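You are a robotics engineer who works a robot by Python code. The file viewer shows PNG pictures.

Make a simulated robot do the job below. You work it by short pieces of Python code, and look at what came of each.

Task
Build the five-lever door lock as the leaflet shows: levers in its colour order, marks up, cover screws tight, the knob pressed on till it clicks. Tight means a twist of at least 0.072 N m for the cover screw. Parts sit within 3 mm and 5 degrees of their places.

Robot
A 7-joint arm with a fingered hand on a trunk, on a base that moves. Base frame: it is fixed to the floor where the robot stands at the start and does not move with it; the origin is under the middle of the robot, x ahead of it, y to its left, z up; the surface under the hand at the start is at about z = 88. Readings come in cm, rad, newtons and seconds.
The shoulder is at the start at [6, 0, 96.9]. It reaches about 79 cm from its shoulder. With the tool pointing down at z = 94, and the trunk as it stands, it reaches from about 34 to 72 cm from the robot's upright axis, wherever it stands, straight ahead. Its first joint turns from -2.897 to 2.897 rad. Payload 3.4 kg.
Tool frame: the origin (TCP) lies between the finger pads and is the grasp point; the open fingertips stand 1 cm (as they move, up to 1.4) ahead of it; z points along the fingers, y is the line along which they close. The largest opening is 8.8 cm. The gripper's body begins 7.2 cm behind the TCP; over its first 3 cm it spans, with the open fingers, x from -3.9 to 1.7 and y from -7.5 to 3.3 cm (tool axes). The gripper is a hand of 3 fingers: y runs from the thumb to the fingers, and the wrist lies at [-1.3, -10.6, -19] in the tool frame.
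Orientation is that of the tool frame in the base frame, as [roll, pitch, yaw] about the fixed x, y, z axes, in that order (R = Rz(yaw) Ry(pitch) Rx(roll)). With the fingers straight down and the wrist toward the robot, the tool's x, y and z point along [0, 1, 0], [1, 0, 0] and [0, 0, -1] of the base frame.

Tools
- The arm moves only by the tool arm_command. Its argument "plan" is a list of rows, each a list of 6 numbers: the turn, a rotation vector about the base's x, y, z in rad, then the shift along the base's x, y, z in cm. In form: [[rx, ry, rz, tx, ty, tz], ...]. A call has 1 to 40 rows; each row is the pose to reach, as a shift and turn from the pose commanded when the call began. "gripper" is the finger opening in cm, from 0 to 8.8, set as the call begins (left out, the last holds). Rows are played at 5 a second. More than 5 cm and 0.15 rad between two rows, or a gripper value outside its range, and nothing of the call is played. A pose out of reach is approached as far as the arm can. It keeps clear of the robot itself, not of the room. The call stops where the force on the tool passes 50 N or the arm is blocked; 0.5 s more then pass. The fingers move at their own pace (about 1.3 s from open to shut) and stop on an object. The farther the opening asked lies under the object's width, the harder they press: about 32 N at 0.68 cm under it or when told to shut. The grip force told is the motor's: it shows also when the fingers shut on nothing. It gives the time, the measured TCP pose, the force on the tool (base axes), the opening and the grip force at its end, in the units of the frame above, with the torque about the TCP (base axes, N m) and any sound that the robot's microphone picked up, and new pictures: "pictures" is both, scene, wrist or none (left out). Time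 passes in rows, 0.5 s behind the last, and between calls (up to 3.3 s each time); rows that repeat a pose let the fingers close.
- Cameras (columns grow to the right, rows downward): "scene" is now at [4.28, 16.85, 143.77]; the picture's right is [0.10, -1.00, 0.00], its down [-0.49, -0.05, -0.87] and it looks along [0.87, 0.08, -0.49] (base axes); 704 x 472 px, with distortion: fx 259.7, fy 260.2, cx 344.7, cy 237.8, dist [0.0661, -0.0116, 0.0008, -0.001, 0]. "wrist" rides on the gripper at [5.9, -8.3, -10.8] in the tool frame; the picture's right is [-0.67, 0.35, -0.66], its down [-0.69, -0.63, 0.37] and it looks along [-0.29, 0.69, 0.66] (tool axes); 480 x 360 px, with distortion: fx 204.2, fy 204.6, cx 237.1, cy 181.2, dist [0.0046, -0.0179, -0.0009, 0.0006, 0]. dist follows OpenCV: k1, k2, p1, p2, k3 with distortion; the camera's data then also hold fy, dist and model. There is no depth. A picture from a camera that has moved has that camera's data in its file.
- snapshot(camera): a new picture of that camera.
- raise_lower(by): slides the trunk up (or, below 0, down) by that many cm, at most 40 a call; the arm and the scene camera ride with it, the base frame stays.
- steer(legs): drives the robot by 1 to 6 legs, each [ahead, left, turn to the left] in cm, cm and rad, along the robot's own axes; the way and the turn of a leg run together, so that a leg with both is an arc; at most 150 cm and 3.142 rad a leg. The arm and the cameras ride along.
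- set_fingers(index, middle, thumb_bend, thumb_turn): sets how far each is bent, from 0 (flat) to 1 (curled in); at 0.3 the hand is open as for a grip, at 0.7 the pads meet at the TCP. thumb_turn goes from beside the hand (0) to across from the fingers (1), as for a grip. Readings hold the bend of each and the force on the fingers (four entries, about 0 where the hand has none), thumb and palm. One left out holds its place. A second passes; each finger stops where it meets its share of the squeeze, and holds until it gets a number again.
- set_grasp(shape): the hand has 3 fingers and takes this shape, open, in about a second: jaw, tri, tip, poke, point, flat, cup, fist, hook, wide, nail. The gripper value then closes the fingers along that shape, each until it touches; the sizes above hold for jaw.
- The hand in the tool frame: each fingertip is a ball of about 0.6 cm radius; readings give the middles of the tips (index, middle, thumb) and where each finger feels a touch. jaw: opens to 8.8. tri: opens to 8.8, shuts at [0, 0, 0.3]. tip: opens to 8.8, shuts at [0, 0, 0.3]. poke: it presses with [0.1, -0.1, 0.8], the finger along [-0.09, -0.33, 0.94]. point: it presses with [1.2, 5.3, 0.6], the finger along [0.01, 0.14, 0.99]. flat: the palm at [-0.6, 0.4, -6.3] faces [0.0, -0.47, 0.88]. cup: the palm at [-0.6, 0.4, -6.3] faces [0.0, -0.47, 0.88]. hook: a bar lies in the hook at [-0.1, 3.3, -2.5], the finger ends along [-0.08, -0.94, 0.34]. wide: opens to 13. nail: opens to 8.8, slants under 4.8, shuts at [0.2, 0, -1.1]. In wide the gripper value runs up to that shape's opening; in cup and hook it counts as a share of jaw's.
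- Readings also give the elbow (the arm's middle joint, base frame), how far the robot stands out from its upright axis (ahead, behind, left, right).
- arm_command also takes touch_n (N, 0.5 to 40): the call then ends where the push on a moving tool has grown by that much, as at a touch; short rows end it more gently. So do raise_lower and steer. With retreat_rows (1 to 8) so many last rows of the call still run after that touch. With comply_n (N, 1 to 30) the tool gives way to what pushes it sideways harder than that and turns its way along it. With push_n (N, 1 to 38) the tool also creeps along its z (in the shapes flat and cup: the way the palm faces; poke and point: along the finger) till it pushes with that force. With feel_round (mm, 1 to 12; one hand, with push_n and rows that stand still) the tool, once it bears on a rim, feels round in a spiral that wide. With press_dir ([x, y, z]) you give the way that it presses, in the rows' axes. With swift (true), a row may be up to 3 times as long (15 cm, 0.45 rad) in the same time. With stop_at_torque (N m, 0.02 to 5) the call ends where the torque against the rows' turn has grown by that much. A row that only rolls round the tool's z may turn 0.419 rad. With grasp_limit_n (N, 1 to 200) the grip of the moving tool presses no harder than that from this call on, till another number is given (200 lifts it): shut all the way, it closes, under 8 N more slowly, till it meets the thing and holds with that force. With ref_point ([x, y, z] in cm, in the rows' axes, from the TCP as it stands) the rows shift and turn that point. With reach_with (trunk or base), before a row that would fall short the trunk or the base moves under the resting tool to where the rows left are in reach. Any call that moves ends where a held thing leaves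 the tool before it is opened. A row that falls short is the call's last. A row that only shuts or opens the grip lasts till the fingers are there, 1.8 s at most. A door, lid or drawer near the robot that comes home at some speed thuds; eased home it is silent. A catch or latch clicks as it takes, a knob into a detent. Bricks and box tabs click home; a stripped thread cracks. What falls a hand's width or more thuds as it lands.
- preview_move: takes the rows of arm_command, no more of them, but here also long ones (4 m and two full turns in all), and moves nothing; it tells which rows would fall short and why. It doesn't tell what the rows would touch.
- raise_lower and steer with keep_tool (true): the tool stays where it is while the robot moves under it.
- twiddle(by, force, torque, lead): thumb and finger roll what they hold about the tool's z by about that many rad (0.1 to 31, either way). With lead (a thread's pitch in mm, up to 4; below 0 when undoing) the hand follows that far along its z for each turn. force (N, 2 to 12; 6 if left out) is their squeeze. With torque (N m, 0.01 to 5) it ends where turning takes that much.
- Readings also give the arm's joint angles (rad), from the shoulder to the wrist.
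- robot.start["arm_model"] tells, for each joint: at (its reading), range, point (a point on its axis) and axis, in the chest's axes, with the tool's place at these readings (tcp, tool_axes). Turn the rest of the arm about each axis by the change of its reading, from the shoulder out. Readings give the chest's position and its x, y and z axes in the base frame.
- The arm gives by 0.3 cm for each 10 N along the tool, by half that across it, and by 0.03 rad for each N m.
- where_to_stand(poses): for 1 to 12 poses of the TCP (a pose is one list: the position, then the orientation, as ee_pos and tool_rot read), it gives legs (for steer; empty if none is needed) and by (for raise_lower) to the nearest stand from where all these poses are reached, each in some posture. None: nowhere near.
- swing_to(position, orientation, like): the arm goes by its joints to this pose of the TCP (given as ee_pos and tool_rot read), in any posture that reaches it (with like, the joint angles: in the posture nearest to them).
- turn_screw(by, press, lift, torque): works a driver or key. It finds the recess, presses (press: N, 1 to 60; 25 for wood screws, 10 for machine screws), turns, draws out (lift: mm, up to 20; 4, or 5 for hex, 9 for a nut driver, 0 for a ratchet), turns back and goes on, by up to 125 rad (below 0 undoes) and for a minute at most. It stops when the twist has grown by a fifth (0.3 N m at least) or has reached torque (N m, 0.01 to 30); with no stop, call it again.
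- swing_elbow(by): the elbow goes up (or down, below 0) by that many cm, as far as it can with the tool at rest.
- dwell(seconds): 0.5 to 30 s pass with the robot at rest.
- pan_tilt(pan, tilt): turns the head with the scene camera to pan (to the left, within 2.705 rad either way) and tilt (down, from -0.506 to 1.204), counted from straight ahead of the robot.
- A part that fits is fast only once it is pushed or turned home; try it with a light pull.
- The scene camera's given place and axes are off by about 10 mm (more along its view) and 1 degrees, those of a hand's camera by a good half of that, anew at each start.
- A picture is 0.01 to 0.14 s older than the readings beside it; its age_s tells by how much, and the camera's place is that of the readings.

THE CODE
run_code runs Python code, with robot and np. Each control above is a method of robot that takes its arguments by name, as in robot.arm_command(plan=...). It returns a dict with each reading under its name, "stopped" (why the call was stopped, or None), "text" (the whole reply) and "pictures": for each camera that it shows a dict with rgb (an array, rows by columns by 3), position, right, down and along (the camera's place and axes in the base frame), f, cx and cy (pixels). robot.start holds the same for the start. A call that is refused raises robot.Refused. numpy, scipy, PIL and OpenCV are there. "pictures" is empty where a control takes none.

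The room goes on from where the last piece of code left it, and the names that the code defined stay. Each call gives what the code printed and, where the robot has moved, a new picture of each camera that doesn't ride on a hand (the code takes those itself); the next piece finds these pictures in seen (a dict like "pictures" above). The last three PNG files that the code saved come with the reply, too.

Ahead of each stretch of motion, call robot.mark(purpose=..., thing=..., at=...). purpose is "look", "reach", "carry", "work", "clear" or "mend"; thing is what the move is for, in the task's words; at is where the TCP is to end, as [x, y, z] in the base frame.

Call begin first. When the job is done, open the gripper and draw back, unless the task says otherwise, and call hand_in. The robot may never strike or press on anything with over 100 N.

Request:
begin()

```text
The code runs in /workdir/runs/start0.
time_s: 0.0
ee_pos: [48.93, -13.24, 115.02]
tool_rot: [3.141, 0.0, 1.57]
ft_force: [0.4, 1.1, -0.4]
wrist_torque: [0.03, -0.01, -0.01]
width: 8.74
grip_force: 0.1
shape: jaw
bend: [0.3, 0.3, 0.3, 0.97]
finger forces: [0.0, 0.0, 0.0, 0.0, 0.1, 0.0]
fingertips: [[0.5, 4.98, 0.24], [-0.93, 5.0, 0.39], [0.05, -4.98, 0.09]]
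joint angles: [0.164, 0.126, -0.298, 1.176, 0.316, 1.26, -0.456]
elbow: [12.21, -2.2, 122.57]
trunk travel left (down, up): [-44.2, 14.8]
robot x, y, heading: [0.06, 0.53, -0.002]
stands out: [55.3, 24.5, 24.2, 23.6]
chest position: [0.05, 0.03, 96.73]
chest axes: [[1.0, 0.0, 0.0004], [0.0, 1.0, -0.0003], [-0.0004, 0.0003, 1.0]]
head pan, tilt: [0.096, 0.513]
at 0 s; pictures: scene
```

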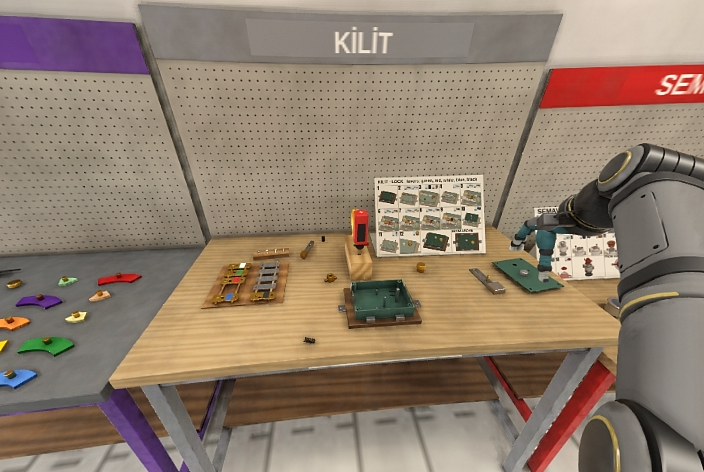

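```python
import numpy as np, cv2
from PIL import Image
print(robot.start.keys())
for k,v in robot.start.items():
    if k not in('pictures','text'): print(k,v)
r=robot.snapshot(camera='scene'); print(r.keys())
p=r['pictures']['scene']; print({k:v for k,v in p.items() if k!='rgb'})
w=robot.snapshot(camera='wrist')['pictures']['wrist'];print({k:v for k,v in w.items() if k!='rgb'})
def crop(p,box,s,name):
    im=Image.fromarray(p['rgb']).crop(box); im=im.resize((int(im.width*s),int(im.height*s)),Image.BICUBIC); im.save(name)
crop(p,(180,160,580,370),4,'a.png')
crop(p,(365,165,495,265),10,'b.png')
crop(w,(0,0,480,360),2,'c.png')
```

```text
dict_keys(['stopped', 'text', 'time_s', 'ee_pos', 'tool_rot', 'ft_force', 'wrist_torque', 'width', 'grip_force', 'shape', 'bend', 'finger forces', 'fingertips', 'joint angles', 'elbow', 'trunk travel left (down, up)', 'robot x, y, heading', 'stands out', 'chest position', 'chest axes', 'head pan, tilt', 'pictures', 'arm_model'])
stopped None
time_s 0.0
ee_pos [48.93, -13.24, 115.02]
tool_rot [3.141, 0.0, 1.57]
ft_force [0.4, 1.1, -0.4]
wrist_torque [0.03, -0.01, -0.01]
width 8.74
grip_force 0.1
shape jaw
bend [0.3, 0.3, 0.3, 0.97]
finger forces [0.0, 0.0, 0.0, 0.0, 0.1, 0.0]
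fingertips [[0.5, 4.98, 0.24], [-0.93, 5.0, 0.39], [0.05, -4.98, 0.09]]
joint angles [0.164, 0.126, -0.298, 1.176, 0.316, 1.26, -0.456]
elbow [12.21, -2.2, 122.57]
trunk travel left (down, up) [-44.2, 14.8]
robot x, y, heading [0.06, 0.53, -0.002]
stands out [55.3, 24.5, 24.2, 23.6]
chest position [0.05, 0.03, 96.73]
chest axes [[1.0, 0.0, 0.0004], [0.0, 1.0, -0.0003], [-0.0004, 0.0003, 1.0]]
head pan, tilt [0.096, 0.513]
arm_model {'at': [0.16458, 0.12549, -0.29793, 1.17688, 0.31643, 1.25995, -0.45553], 'range': [[-2.86234, 2.86234], [-1.46608, 2.05949], [-2.56563, 2.56563], [0.03491, 2.56563], [-2.86234, 2.86234], [-2.00713, 2.00713], [-3.00197, 3.00197]], 'point': [[6.03, -0.03, -15.32], [6.04, -0.03, 0.03], [7.0, -0.2, 7.78], [12.3, -2.1, 25.45], [20.14, -5.74, 31.43], [38.46, -14.59, 37.13], [42.67, -14.59, 31.54]], 'axis': [[-0.0004, 0.0003, -1.0], [0.1638, 0.9865, 0.0003], [0.1239, -0.0208, 0.9921], [0.4438, 0.8954, -0.0366], [0.8671, -0.4188, 0.2698], [0.3514, 0.898, 0.2647], [0.6014, 0.0001, -0.7989]], 'slides': [False, False, False, False, False, False, False], 'tcp': [49.04, -13.32, 18.14], 'tool_axes': [[0.0, 1.0, 0.0001], [1.0, 0.0, -0.0005], [-0.0005, 0.0001, -1.0]]}
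dict_keys(['stopped', 'text', 'taken', 'pictures'])
{'position': array([  4.28,  16.85, 143.77]), 'right': array([ 9.600e-02, -9.954e-01,  4.000e-04]), 'down': array([-0.4884, -0.0474, -0.8714]), 'along': array([ 0.8673,  0.0835, -0.4907]), 'f': 259.7, 'cx': 344.7, 'cy': 237.8, 'fy': 260.2, 'dist': array([ 0.0661, -0.0116,  0.0008, -0.001 ,  0.    ]), 'model': 'radial', 'age_s': 0.045}
{'position': array([ 40.55,  -7.49, 125.77]), 'right': array([ 0.3489, -0.6698,  0.6555]), 'down': array([-0.6293, -0.6858, -0.3657]), 'along': array([ 0.6944, -0.285 , -0.6608]), 'f': 204.2, 'cx': 237.1, 'cy': 181.2, 'fy': 204.6, 'dist': array([ 0.0046, -0.0179, -0.0009,  0.0006,  0.    ]), 'model': 'radial', 'age_s': 0.04}
at 0 s; pictures: a.png, b.png, c.png
```

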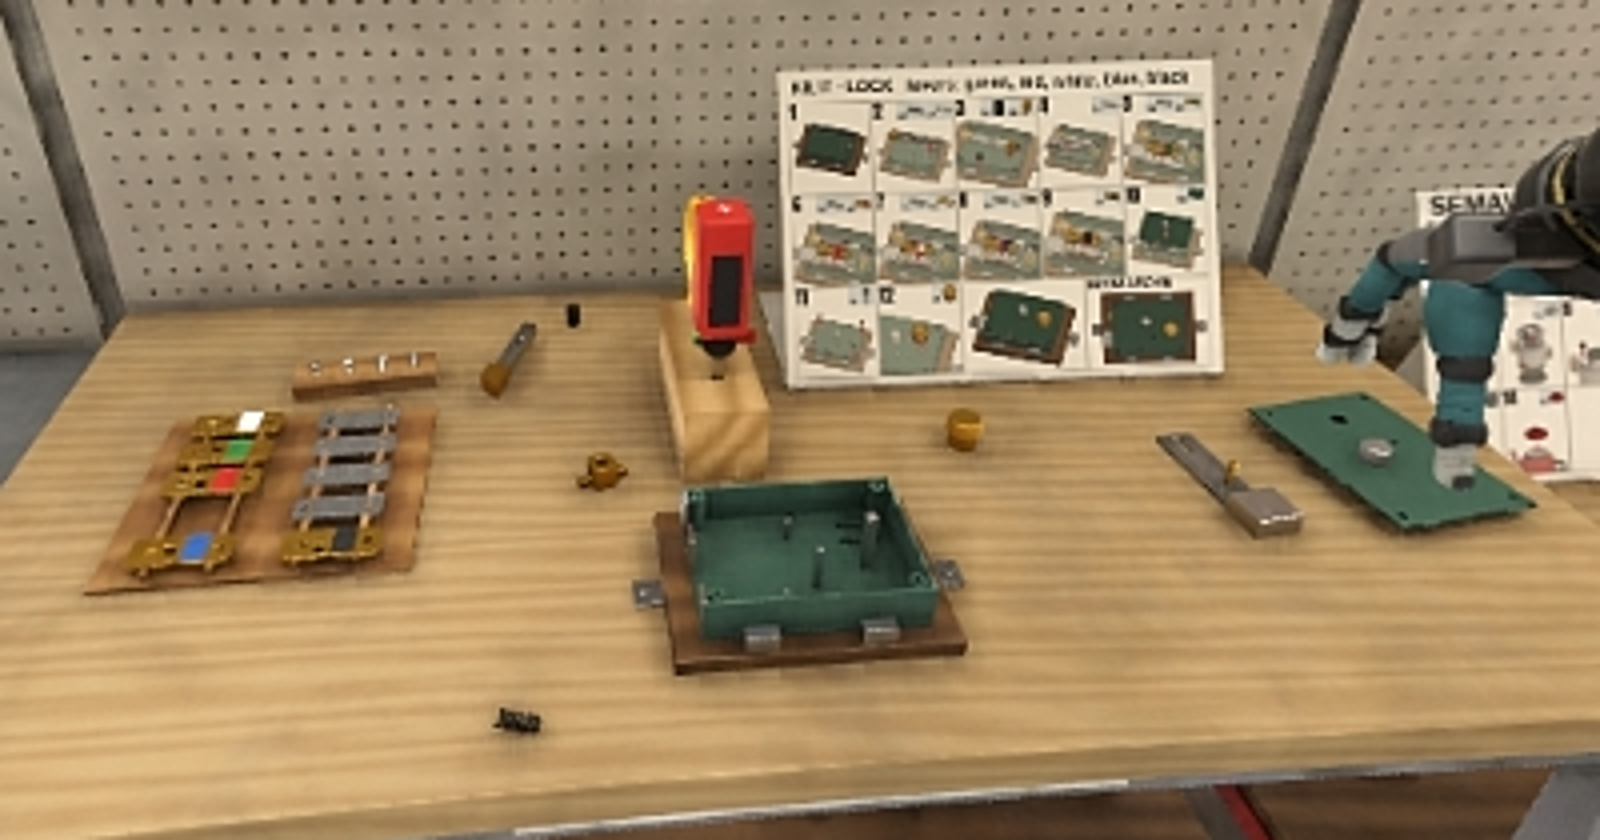

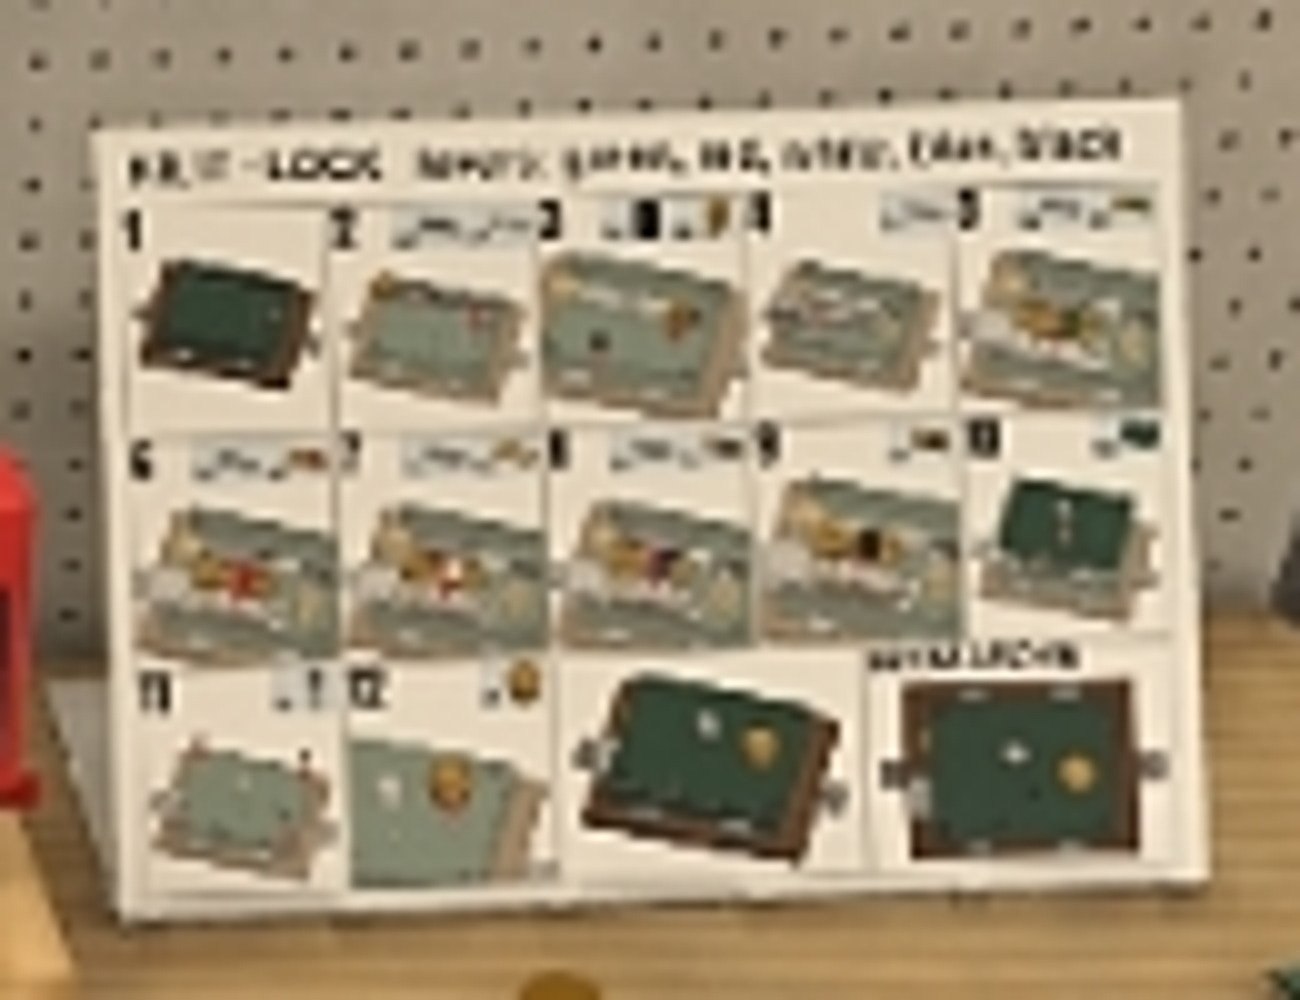

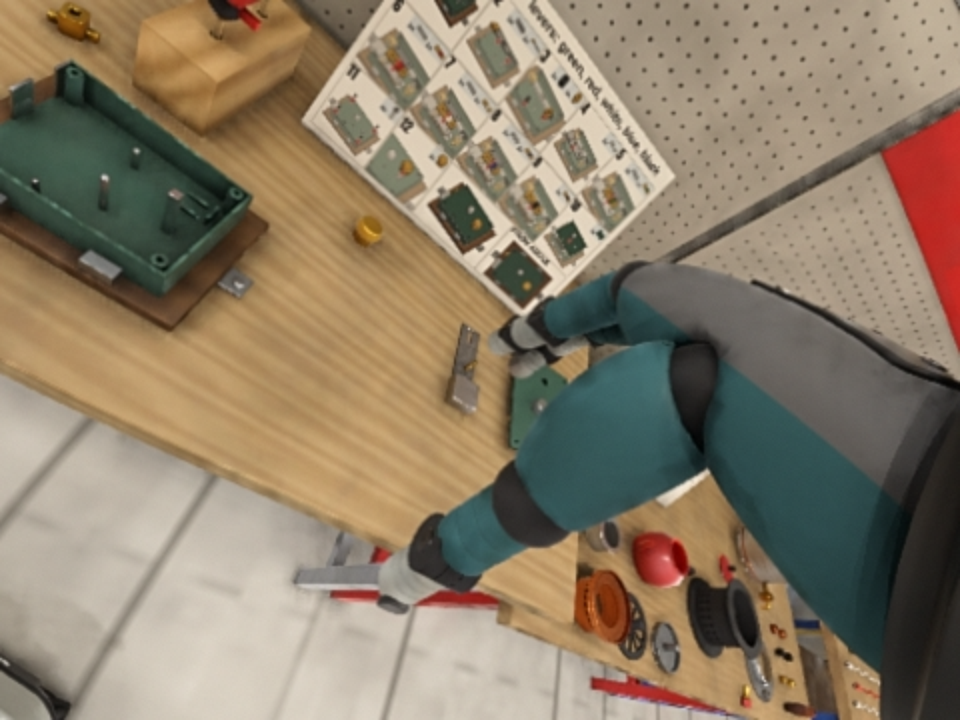

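```python
from scipy.spatial.transform import Rotation as Rot
import pickle, os
def K(p): return np.array([[p['f'],0,p['cx']],[0,p['fy'],p['cy']],[0,0,1]])
def Rc(p): return np.array([p['right'],p['down'],p['along']])
def proj(p,P):
    P=np.asarray(P,float); sh=P.shape[:-1]
    Q=(P.reshape(-1,3)-p['position'])@Rc(p).T
    x=Q[:,0]/Q[:,2]; y=Q[:,1]/Q[:,2]; k1,k2,p1,p2,k3=p['dist']
    r2=x*x+y*y; d=1+k1*r2+k2*r2*r2+k3*r2**3
    xd=x*d+2*p1*x*y+p2*(r2+2*x*x); yd=y*d+p1*(r2+2*y*y)+2*p2*x*y
    uv=np.stack([p['f']*xd+p['cx'],p['fy']*yd+p['cy']],1)
    uv[(Q[:,2]<=0)|(r2>4.5)]=-1e4
    return uv.reshape(sh+(2,))
def ray(p,uv):
    n=cv2.undistortPointsIter(np.array(uv,float).reshape(-1,1,2),K(p),np.array(p['dist']),None,None,(3,50,1e-9)).reshape(2)
    d=Rc(p).T@np.array([n[0],n[1],1]); return d/np.linalg.norm(d)
def onz(p,uv,z):
    d=ray(p,uv); return p['position']+d*(z-p['position'][2])/d[2]
def ortho(p,x0,x1,y0,y1,z,s,name=None,grid=5):
    # up = +x, left=+y
    H=int((x1-x0)*s);W=int((y1-y0)*s)
    X,Y=np.meshgrid(x1-(np.arange(H)+.5)/s,y1-(np.arange(W)+.5)/s,indexing='ij')
    uv=proj(p,np.stack([X,Y,np.full_like(X,z)],-1)).astype(np.float32)
    im=cv2.remap(p['rgb'],uv[...,0],uv[...,1],cv2.INTER_CUBIC)
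    if grid:
        for x in np.arange(np.ceil(x0/grid)*grid,x1,grid):
            v=int((x1-x)*s); cv2.line(im,(0,v),(10,v),(255,0,0),1); cv2.putText(im,'%g'%x,(12,v+4),0,.45,(0,0,255),1)
            for y in np.arange(np.ceil(y0/grid)*grid,y1,grid):
                cv2.drawMarker(im,(int((y1-y)*s),v),(0,255,255),0,5)
        for y in np.arange(np.ceil(y0/grid)*grid,y1,grid):
            u=int((y1-y)*s); cv2.line(im,(u,0),(u,10),(255,0,0),1); cv2.putText(im,'%g'%y,(u-10,24),0,.45,(0,0,255),1)
    if name: Image.fromarray(im).save(name)
    return im
S0=p;W0=w
ortho(S0,45,110,-45,75,88,13,'a.png')
ortho(W0,45,110,-45,45,88,13,'b.png')
for uv in [(377,257),(486,253),(111,386),(212,238),(493,227),(617,345)]: print(uv,onz(S0,uv,88))
```

```text
(377, 257) [89.03634347 12.46145811 88.        ]
(486, 253) [ 96.21726322 -29.79528265  88.        ]
(111, 386) [34.67582773 69.38731349 88.        ]
(212, 238) [97.21154808 83.06060764 88.        ]
(493, 227) [119.70468599 -41.14889477  88.        ]
(617, 345) [ 56.29234255 -45.18941481  88.        ]
at 0 s; pictures: a.png, b.png
```

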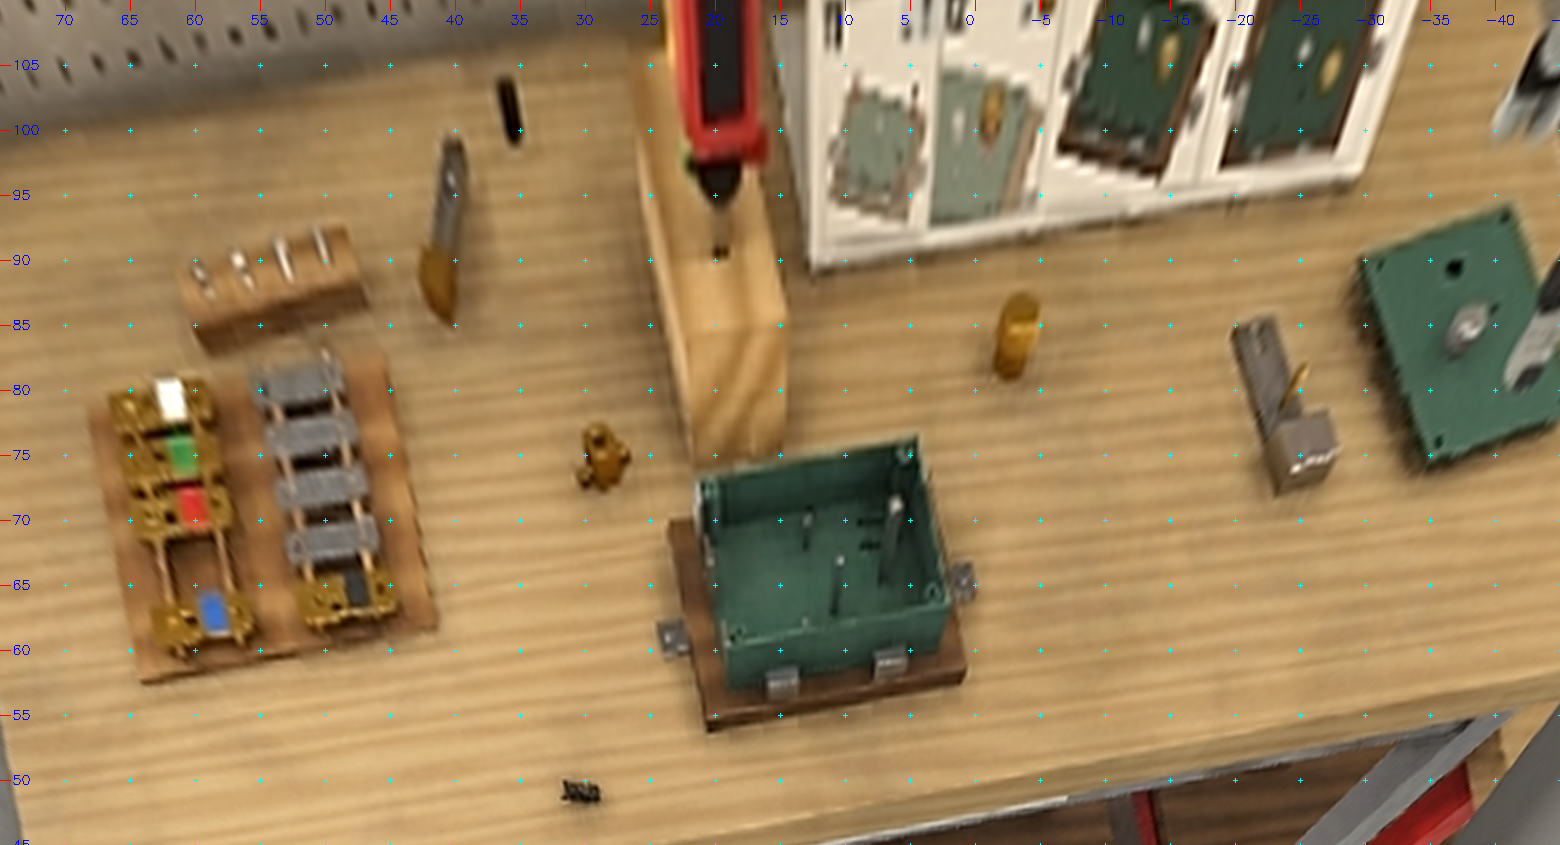

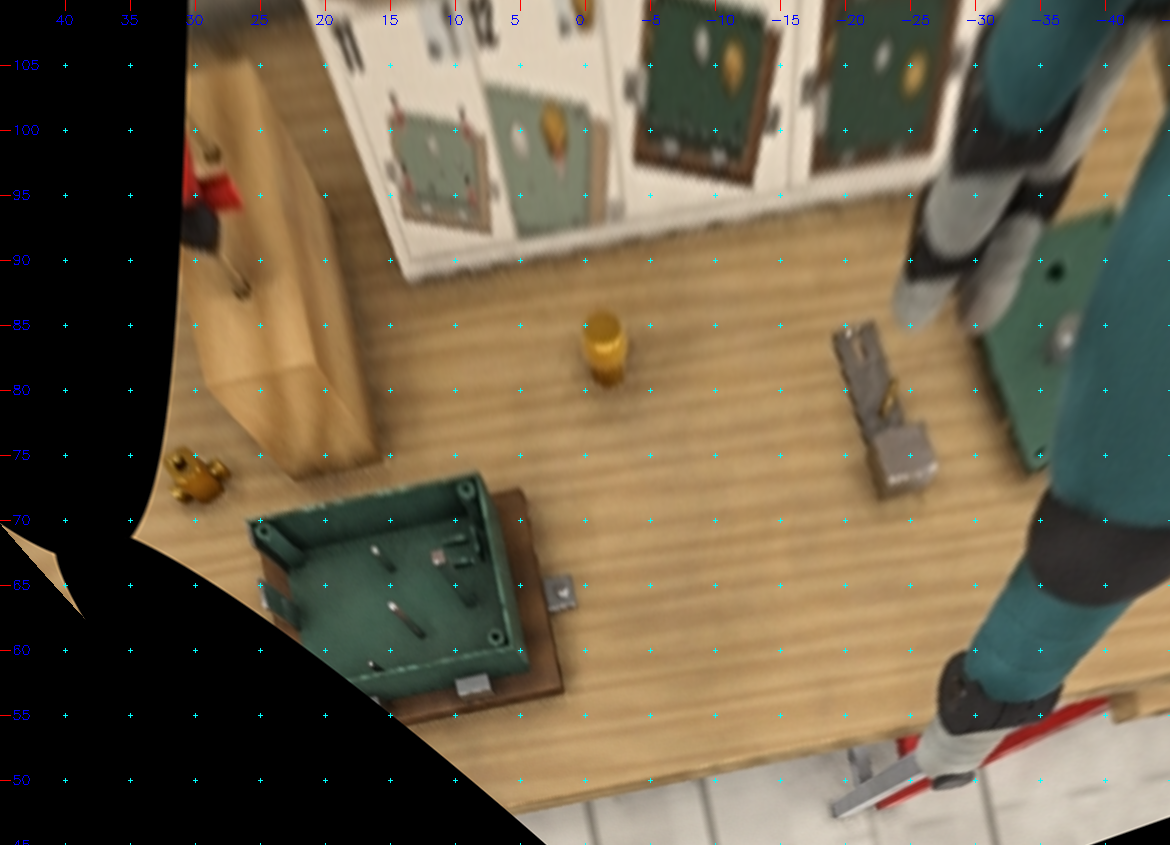

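```python
def tri(obs):
    A=np.zeros((3,3));b=np.zeros(3)
    for p,uv in obs:
        d=ray(p,uv);M=np.eye(3)-np.outer(d,d);A+=M;b+=M@p['position']
    X=np.linalg.solve(A,b)
    return X,[np.round(proj(p,X)-np.array(uv),1) for p,uv in obs]
def plane_view(p,O,ex,ey,w,h,s,name=None):
    A,B=np.meshgrid((np.arange(int(w*s))+.5)/s,(np.arange(int(h*s))+.5)/s)
    P=np.array(O)+A[...,None]*np.array(ex)+B[...,None]*np.array(ey)
    uv=proj(p,P).astype(np.float32)
    im=cv2.remap(p['rgb'],uv[...,0],uv[...,1],cv2.INTER_CUBIC)
    if name: Image.fromarray(im).save(name)
    return im
TR,e=tri([(S0,(482.6,174.5)),(W0,(337,88.5))]);print(TR,e)
BL,e=tri([(S0,(377,256.5)),(W0,(151.5,60.5))]);print(BL,e)
th=np.radians(10);U=np.array([np.cos(th),np.sin(th),0]);V=np.array([-np.sin(th),np.cos(th),0]);Z=np.array([0,0,1.])
d=TR-BL;print(d@U,d@V,d[2])
up=(d@U)*U+d[2]*Z;h=np.linalg.norm(up);up/=h
plane_view(W0,BL+up*h,-V,-up,-d@V,h,32,'a.png')
dn=[3.141,0,1.57+th]
print(robot.where_to_stand(poses=[[99,35,90]+dn]))
print(robot.where_to_stand(poses=[[63,12,92]+dn,[92,41,90]+dn,[49,30,89]+dn]))
print(robot.where_to_stand(poses=[[63,12,92]+dn,[78,62,90]+dn,[87,58,92]+dn]))
```

```text
[105.84791021 -24.72660289 115.94904648] [array([-0.3,  0.3]), array([0.5, 0. ])]
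[86.52952024 12.59196742 89.81112559] [array([0. , 0.2]), array([ 0.1, -0.2])]
12.544598488801523 -40.10622058992442 26.13792089307134
{'stopped': None, 'text': 'legs: [[37.5, 22.5, 0.0], [0.0, 0.0, 0.262]]\nby: -10.0', 'legs': [[37.5, 22.5, 0.0], [0.0, 0.0, 0.262]], 'by': -10.0, 'pictures': {}}
{'stopped': None, 'text': 'legs: [[30.0, 37.5, 0.0], [0.0, 0.0, 0.262]]\nby: -10.0', 'legs': [[30.0, 37.5, 0.0], [0.0, 0.0, 0.262]], 'by': -10.0, 'pictures': {}}
{'stopped': None, 'text': 'legs: [[30.0, 37.5, 0.0]]\nby: -10.0', 'legs': [[30.0, 37.5, 0.0]], 'by': -10.0, 'pictures': {}}
at 0 s; pictures: scene, a.png
```

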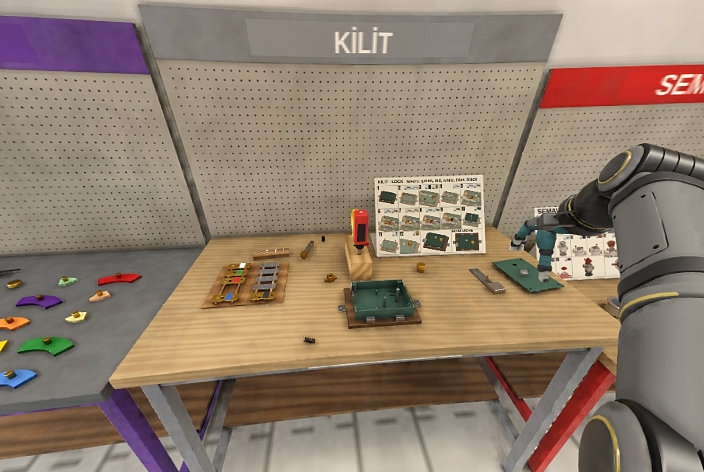

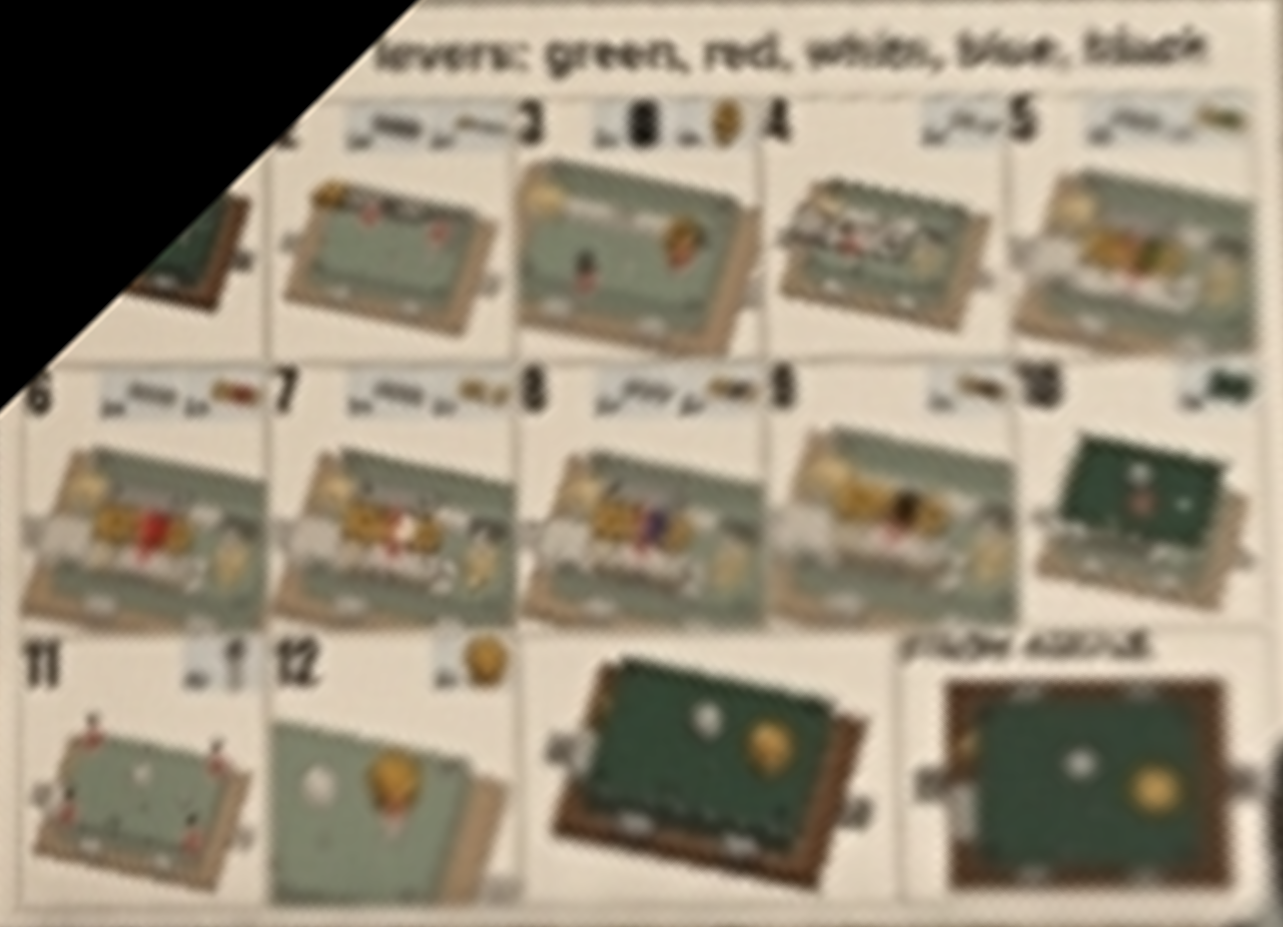

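```python
robot.mark(purpose='look',thing='bench edge and room for the base',at=[48.9,-13.2,115])
r=robot.pan_tilt(pan=0.0,tilt=1.1)
print(r['text'])
S1=r['pictures']['scene']
print({k:v for k,v in S1.items() if k!='rgb'})
crop(S1,(0,0,704,472),2,'a.png')
ortho(S1,-20,100,-60,80,88,9,'b.png',grid=10)
```

```text
time_s: 1.4
ee_pos: [48.92, -13.24, 115.02]
tool_rot: [3.141, 0.0, 1.57]
ft_force: [0.6, -0.5, 0.1]
wrist_torque: [-0.02, 0.02, -0.02]
width: 8.74
grip_force: 0.0
shape: jaw
bend: [0.3, 0.3, 0.3, 0.97]
finger forces: [0.1, 0.0, 0.1, 0.0, 0.0, 0.0]
fingertips: [[0.5, 4.98, 0.24], [-0.93, 5.0, 0.39], [0.05, -4.98, 0.09]]
joint angles: [0.164, 0.126, -0.298, 1.176, 0.316, 1.26, -0.456]
elbow: [12.21, -2.2, 122.57]
trunk travel left (down, up): [-44.2, 14.8]
robot x, y, heading: [0.06, 0.53, -0.002]
stands out: [55.3, 24.5, 23.7, 23.6]
chest position: [0.05, 0.03, 96.73]
chest axes: [[1.0, 0.0, 0.0004], [0.0, 1.0, -0.0003], [-0.0004, 0.0003, 1.0]]
head pan, tilt: [0.002, 1.1]
{'position': array([  0.95,  15.85, 138.53]), 'right': array([ 1.2e-03, -1.0e+00,  3.0e-04]), 'down': array([-0.8906, -0.0012, -0.4548]), 'along': array([ 4.548e-01,  3.000e-04, -8.906e-01]), 'f': 259.7, 'cx': 344.7, 'cy': 237.8, 'fy': 260.2, 'dist': array([ 0.0661, -0.0116,  0.0008, -0.001 ,  0.    ]), 'model': 'radial', 'age_s': 0.042}
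at 1 s; pictures: scene, a.png, b.png
```

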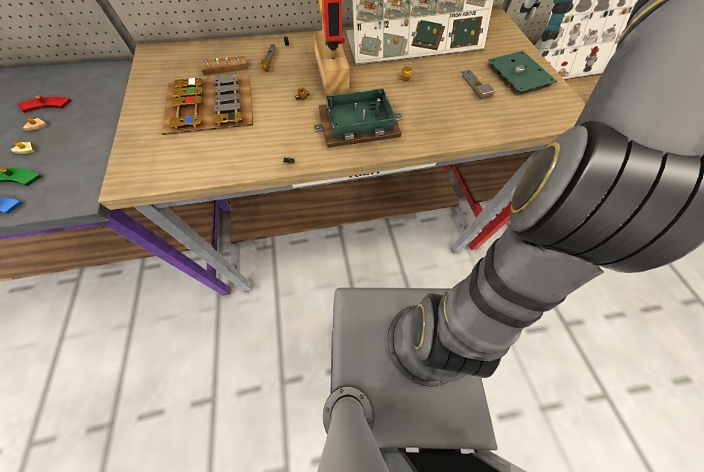

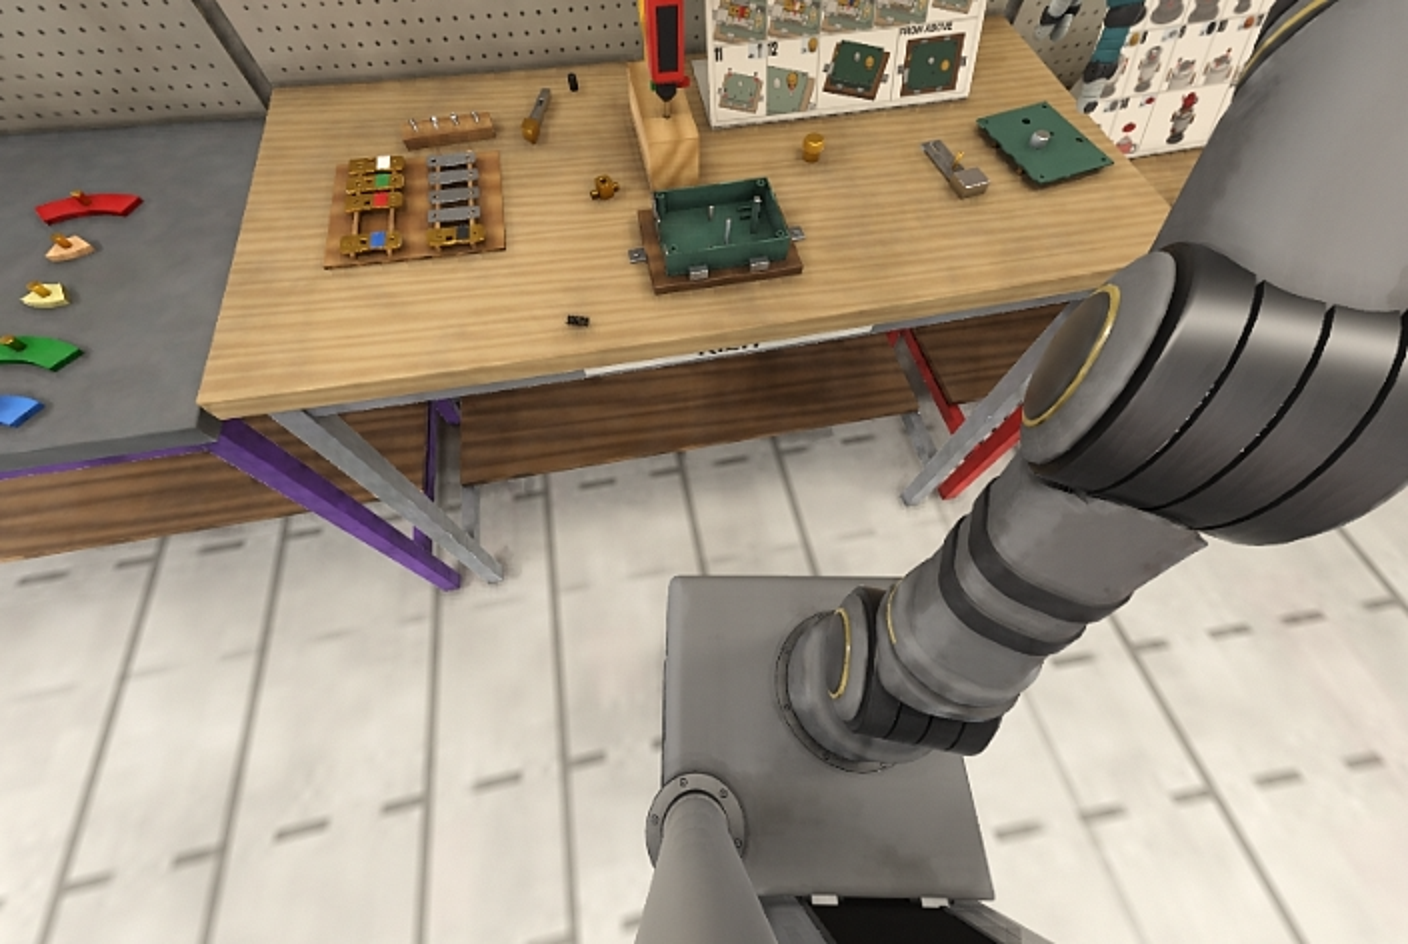

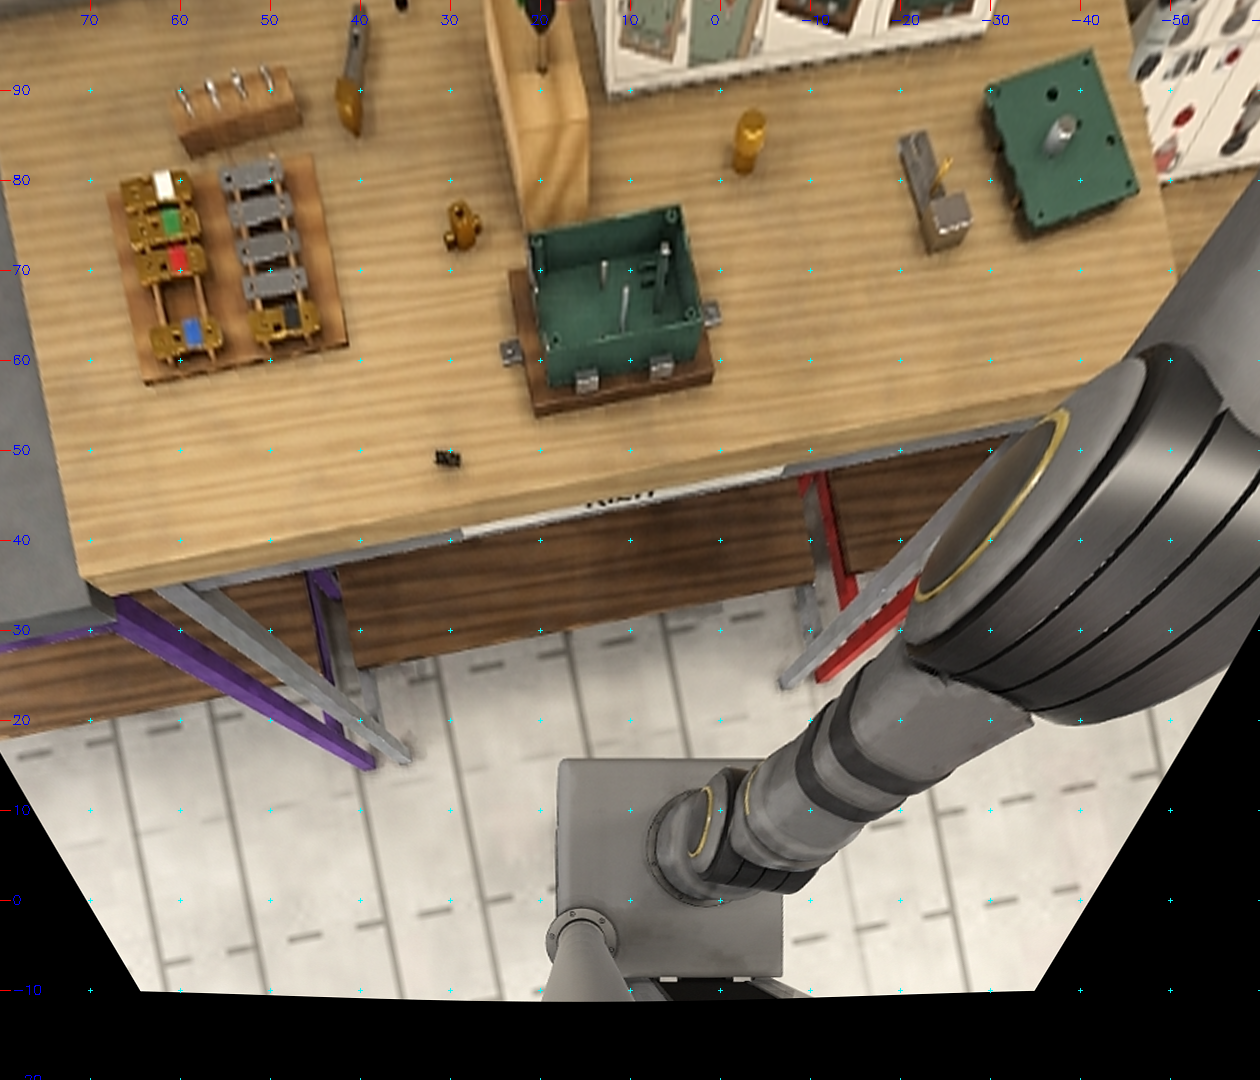

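```python
def B(u,v,z): return u*U+v*V+z*Z
def uvz(P): P=np.asarray(P); return np.array([P@U,P@V,P[2]])
D=B(26,18,0)[:2]-np.array([0.05,0.03]); a=th/2
leg=[float(np.cos(a)*D[0]+np.sin(a)*D[1]),float(-np.sin(a)*D[0]+np.cos(a)*D[1]),float(th)]
print(leg)
robot.mark(purpose='reach',thing='the bench with the lock parts',at=[48.9,-13.2,115])
r=robot.steer(legs=[leg],keep_tool=True)
print(r['text']); last=r
S2=robot.snapshot(camera='scene')['pictures']['scene']
W1=robot.snapshot(camera='wrist')['pictures']['wrist']
crop(S2,(0,0,704,472),2,'a.png')
```

```text
[24.27983437374052, 20.17202582328516, 0.17453292519943295]
time_s: 8.5
ee_pos: [49.04, -13.28, 114.92]
tool_rot: [3.139, 0.003, 1.568]
ft_force: [0.0, -0.9, 1.1]
wrist_torque: [0.0, 0.0, 0.0]
width: 8.75
grip_force: 0.1
shape: jaw
bend: [0.3, 0.3, 0.3, 0.97]
finger forces: [0.0, 0.1, 0.0, 0.1, 0.1, 0.0]
fingertips: [[0.5, 4.98, 0.24], [-0.93, 5.0, 0.39], [0.05, -4.98, 0.09]]
joint angles: [0.99, 0.349, -0.756, 0.96, 0.908, 1.77, -1.274]
elbow: [34.65, 13.54, 120.66]
trunk travel left (down, up): [-44.2, 14.8]
robot x, y, heading: [22.8, 22.48, 0.176]
stands out: [27.5, 27.3, 28.1, 43.7]
chest position: [22.65, 22.16, 96.9]
chest axes: [[0.9852, 0.1714, 0.0007], [-0.1714, 0.9852, 0.0001], [-0.0007, -0.0002, 1.0]]
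head pan, tilt: [0.002, 1.1]
at 9 s; pictures: scene, a.png
```

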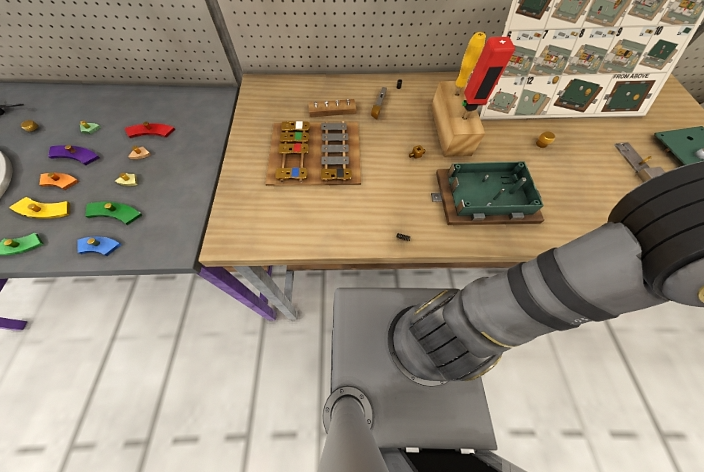

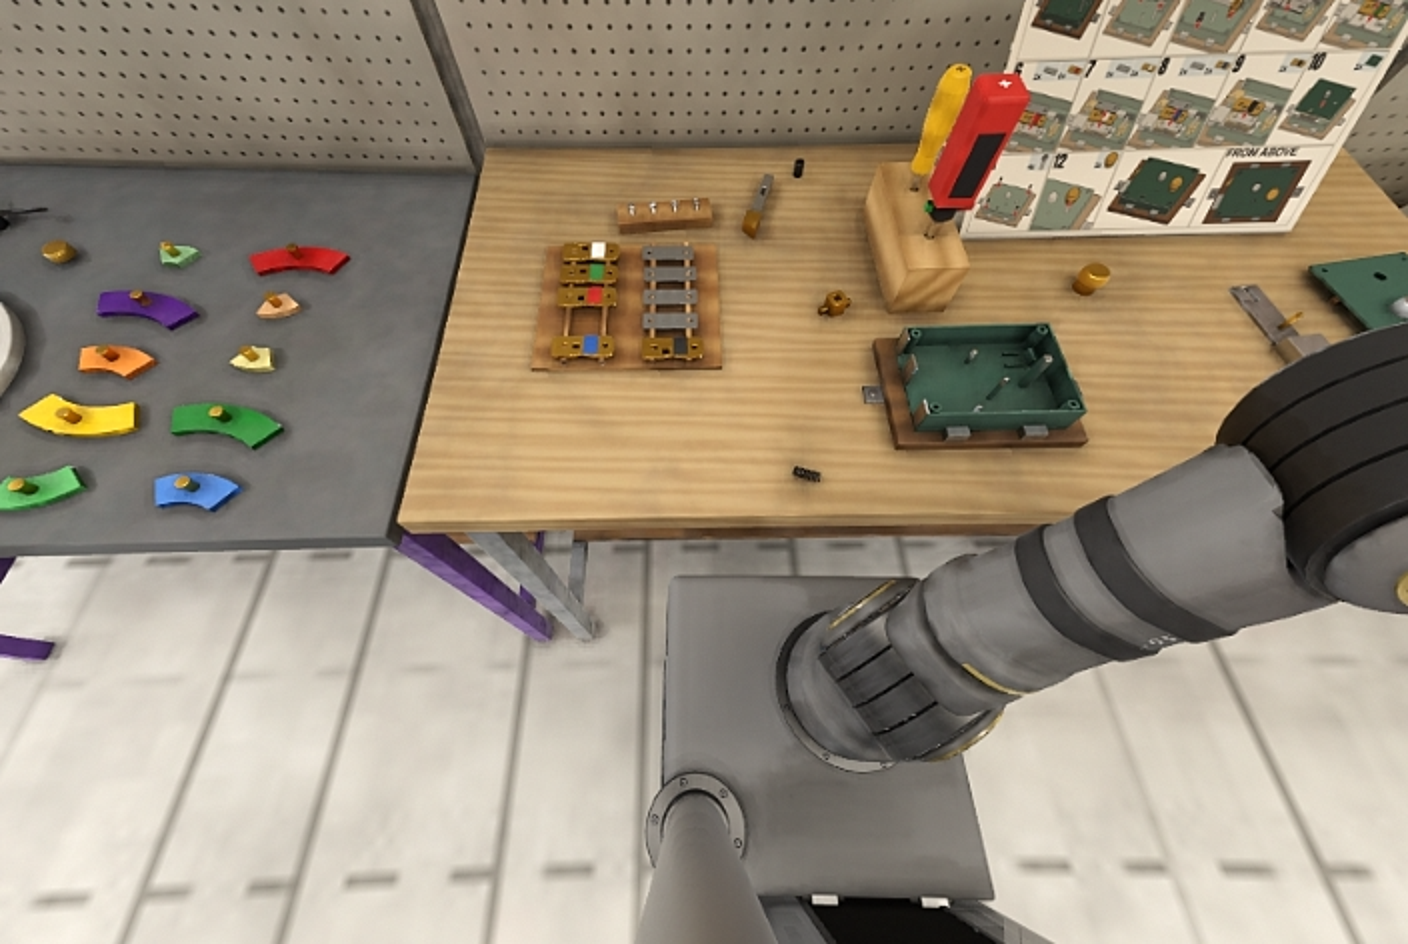

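```python
from scipy.optimize import least_squares
np.set_printoptions(precision=3,suppress=True,linewidth=160)
def T(name,obs):
    X,e=tri(obs);print(name,uvz(X),np.abs(e).max());return X
T('red top',[(S0,(361.3,211.8)),(S2,(502.3,41.5))])
T('red bit hole',[(S0,(359.3,253.7)),(S2,(464.5,118.5)),(S1,(333.3,58)),(W0,(108,17))])
T('leaf BL',[(S0,(377,256.5)),(S1,(355.5,63.5)),(S2,(482,119.5)),(W0,(151.5,60.5))])
T('leaf BR',[(S0,(485.7,254)),(S1,(485,49.5)),(S2,(645.5,116.7))])
T('bush',[(S0,(323.3,238.8)),(S1,(286.3,41)),(S2,(399.3,84))])
T('spring',[(S0,(309.5,340)),(S1,(288.7,160.3)),(S2,(403.5,237))])
T('corner',[(S1,(98.5,202)),(S2,(198.5,260))])
T('knob',[(S0,(421,267.5)),(S1,(406.5,73.5)),(S2,(545.8,139.5)),(W0,(184,115.3))])
AM=robot.start['arm_model']
def fk(q):
    R=np.eye(3);t=np.zeros(3);pts=[]
    for i in range(7):
        a=np.array(AM['axis'][i]);a=a/np.linalg.norm(a);c=np.array(AM['point'][i])
        pts.append(R@c+t)
        Ri=Rot.from_rotvec(a*(q[i]-AM['at'][i])).as_matrix()
        t=t+R@(c-Ri@c);R=R@Ri
    return R@np.array(AM['tcp'])+t,R@np.array(AM['tool_axes']).T,np.array(pts)
def ik(P,R,q0,chest=None,Rch=None):
    chest=np.array(last['chest position']) if chest is None else chest
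    Rch=np.array(last['chest axes']).T if Rch is None else Rch
    Pc=Rch.T@(P-chest);Rt=Rch.T@R;lo,hi=np.array(AM['range']).T
    def f(q):
        p,r,_=fk(q);return np.r_[p-Pc,30*Rot.from_matrix(r@Rt.T).as_rotvec(),.02*(q-q0)]
    s=least_squares(f,np.clip(q0,lo+.011,hi-.011),bounds=(lo+.01,hi-.01));return s.x,np.linalg.norm(s.fun[:6])
def RT(r): return Rot.from_euler('xyz',r['tool_rot']).as_matrix()
R_DN=np.array([V,U,-Z]).T
def RD(yaw=0,lean=0,roll=0):
    # yaw (deg, left) from bench-square; lean: fingers tip away from wrist side
    return Rot.from_rotvec(Z*np.radians(yaw)).as_matrix()@Rot.from_rotvec(-V*np.radians(lean)).as_matrix()@Rot.from_rotvec(U*np.radians(roll)).as_matrix()@R_DN
p_,r_,_=fk(np.array(last['joint angles']));print(np.array(last['chest position'])+np.array(last['chest axes']).T@p_,last['ee_pos'])
# hand camera as given, in the tool frame
for w_,r in((W0,robot.start),(W1,last)):
    print(RT(r).T@(w_['position']-np.array(r['ee_pos'])));print(Rc(w_)@RT(r))
crop(W1,(0,0,480,360),2,'a.png')
crop(S2,(255,85,455,200),8,'b.png')
crop(S2,(420,140,560,235),10,'c.png')
```

```text
red top [ 81.764   4.75  110.649] 0.7
red bit hole [80.235  5.351 95.88 ] 1.3
leaf BL [87.132 -2.641 89.895] 0.6
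leaf BR [ 88.418 -45.369  88.305] 0.6
bush [103.555  17.421  89.152] 0.2
spring [52.689 21.122 88.844] 0.4
corner [48.186 64.279 87.162] 0.3
knob [ 78.907 -16.216  90.274] 1.0
[ 49.24  -13.385 115.098] [49.04, -13.28, 114.92]
[  5.743  -8.378 -10.755]
[[-0.67   0.35  -0.655]
 [-0.686 -0.629  0.365]
 [-0.284  0.694  0.661]]
[  5.824  -8.228 -10.879]
[[-0.669  0.35  -0.656]
 [-0.686 -0.63   0.364]
 [-0.286  0.694  0.661]]
at 9 s; pictures: a.png, b.png, c.png
```

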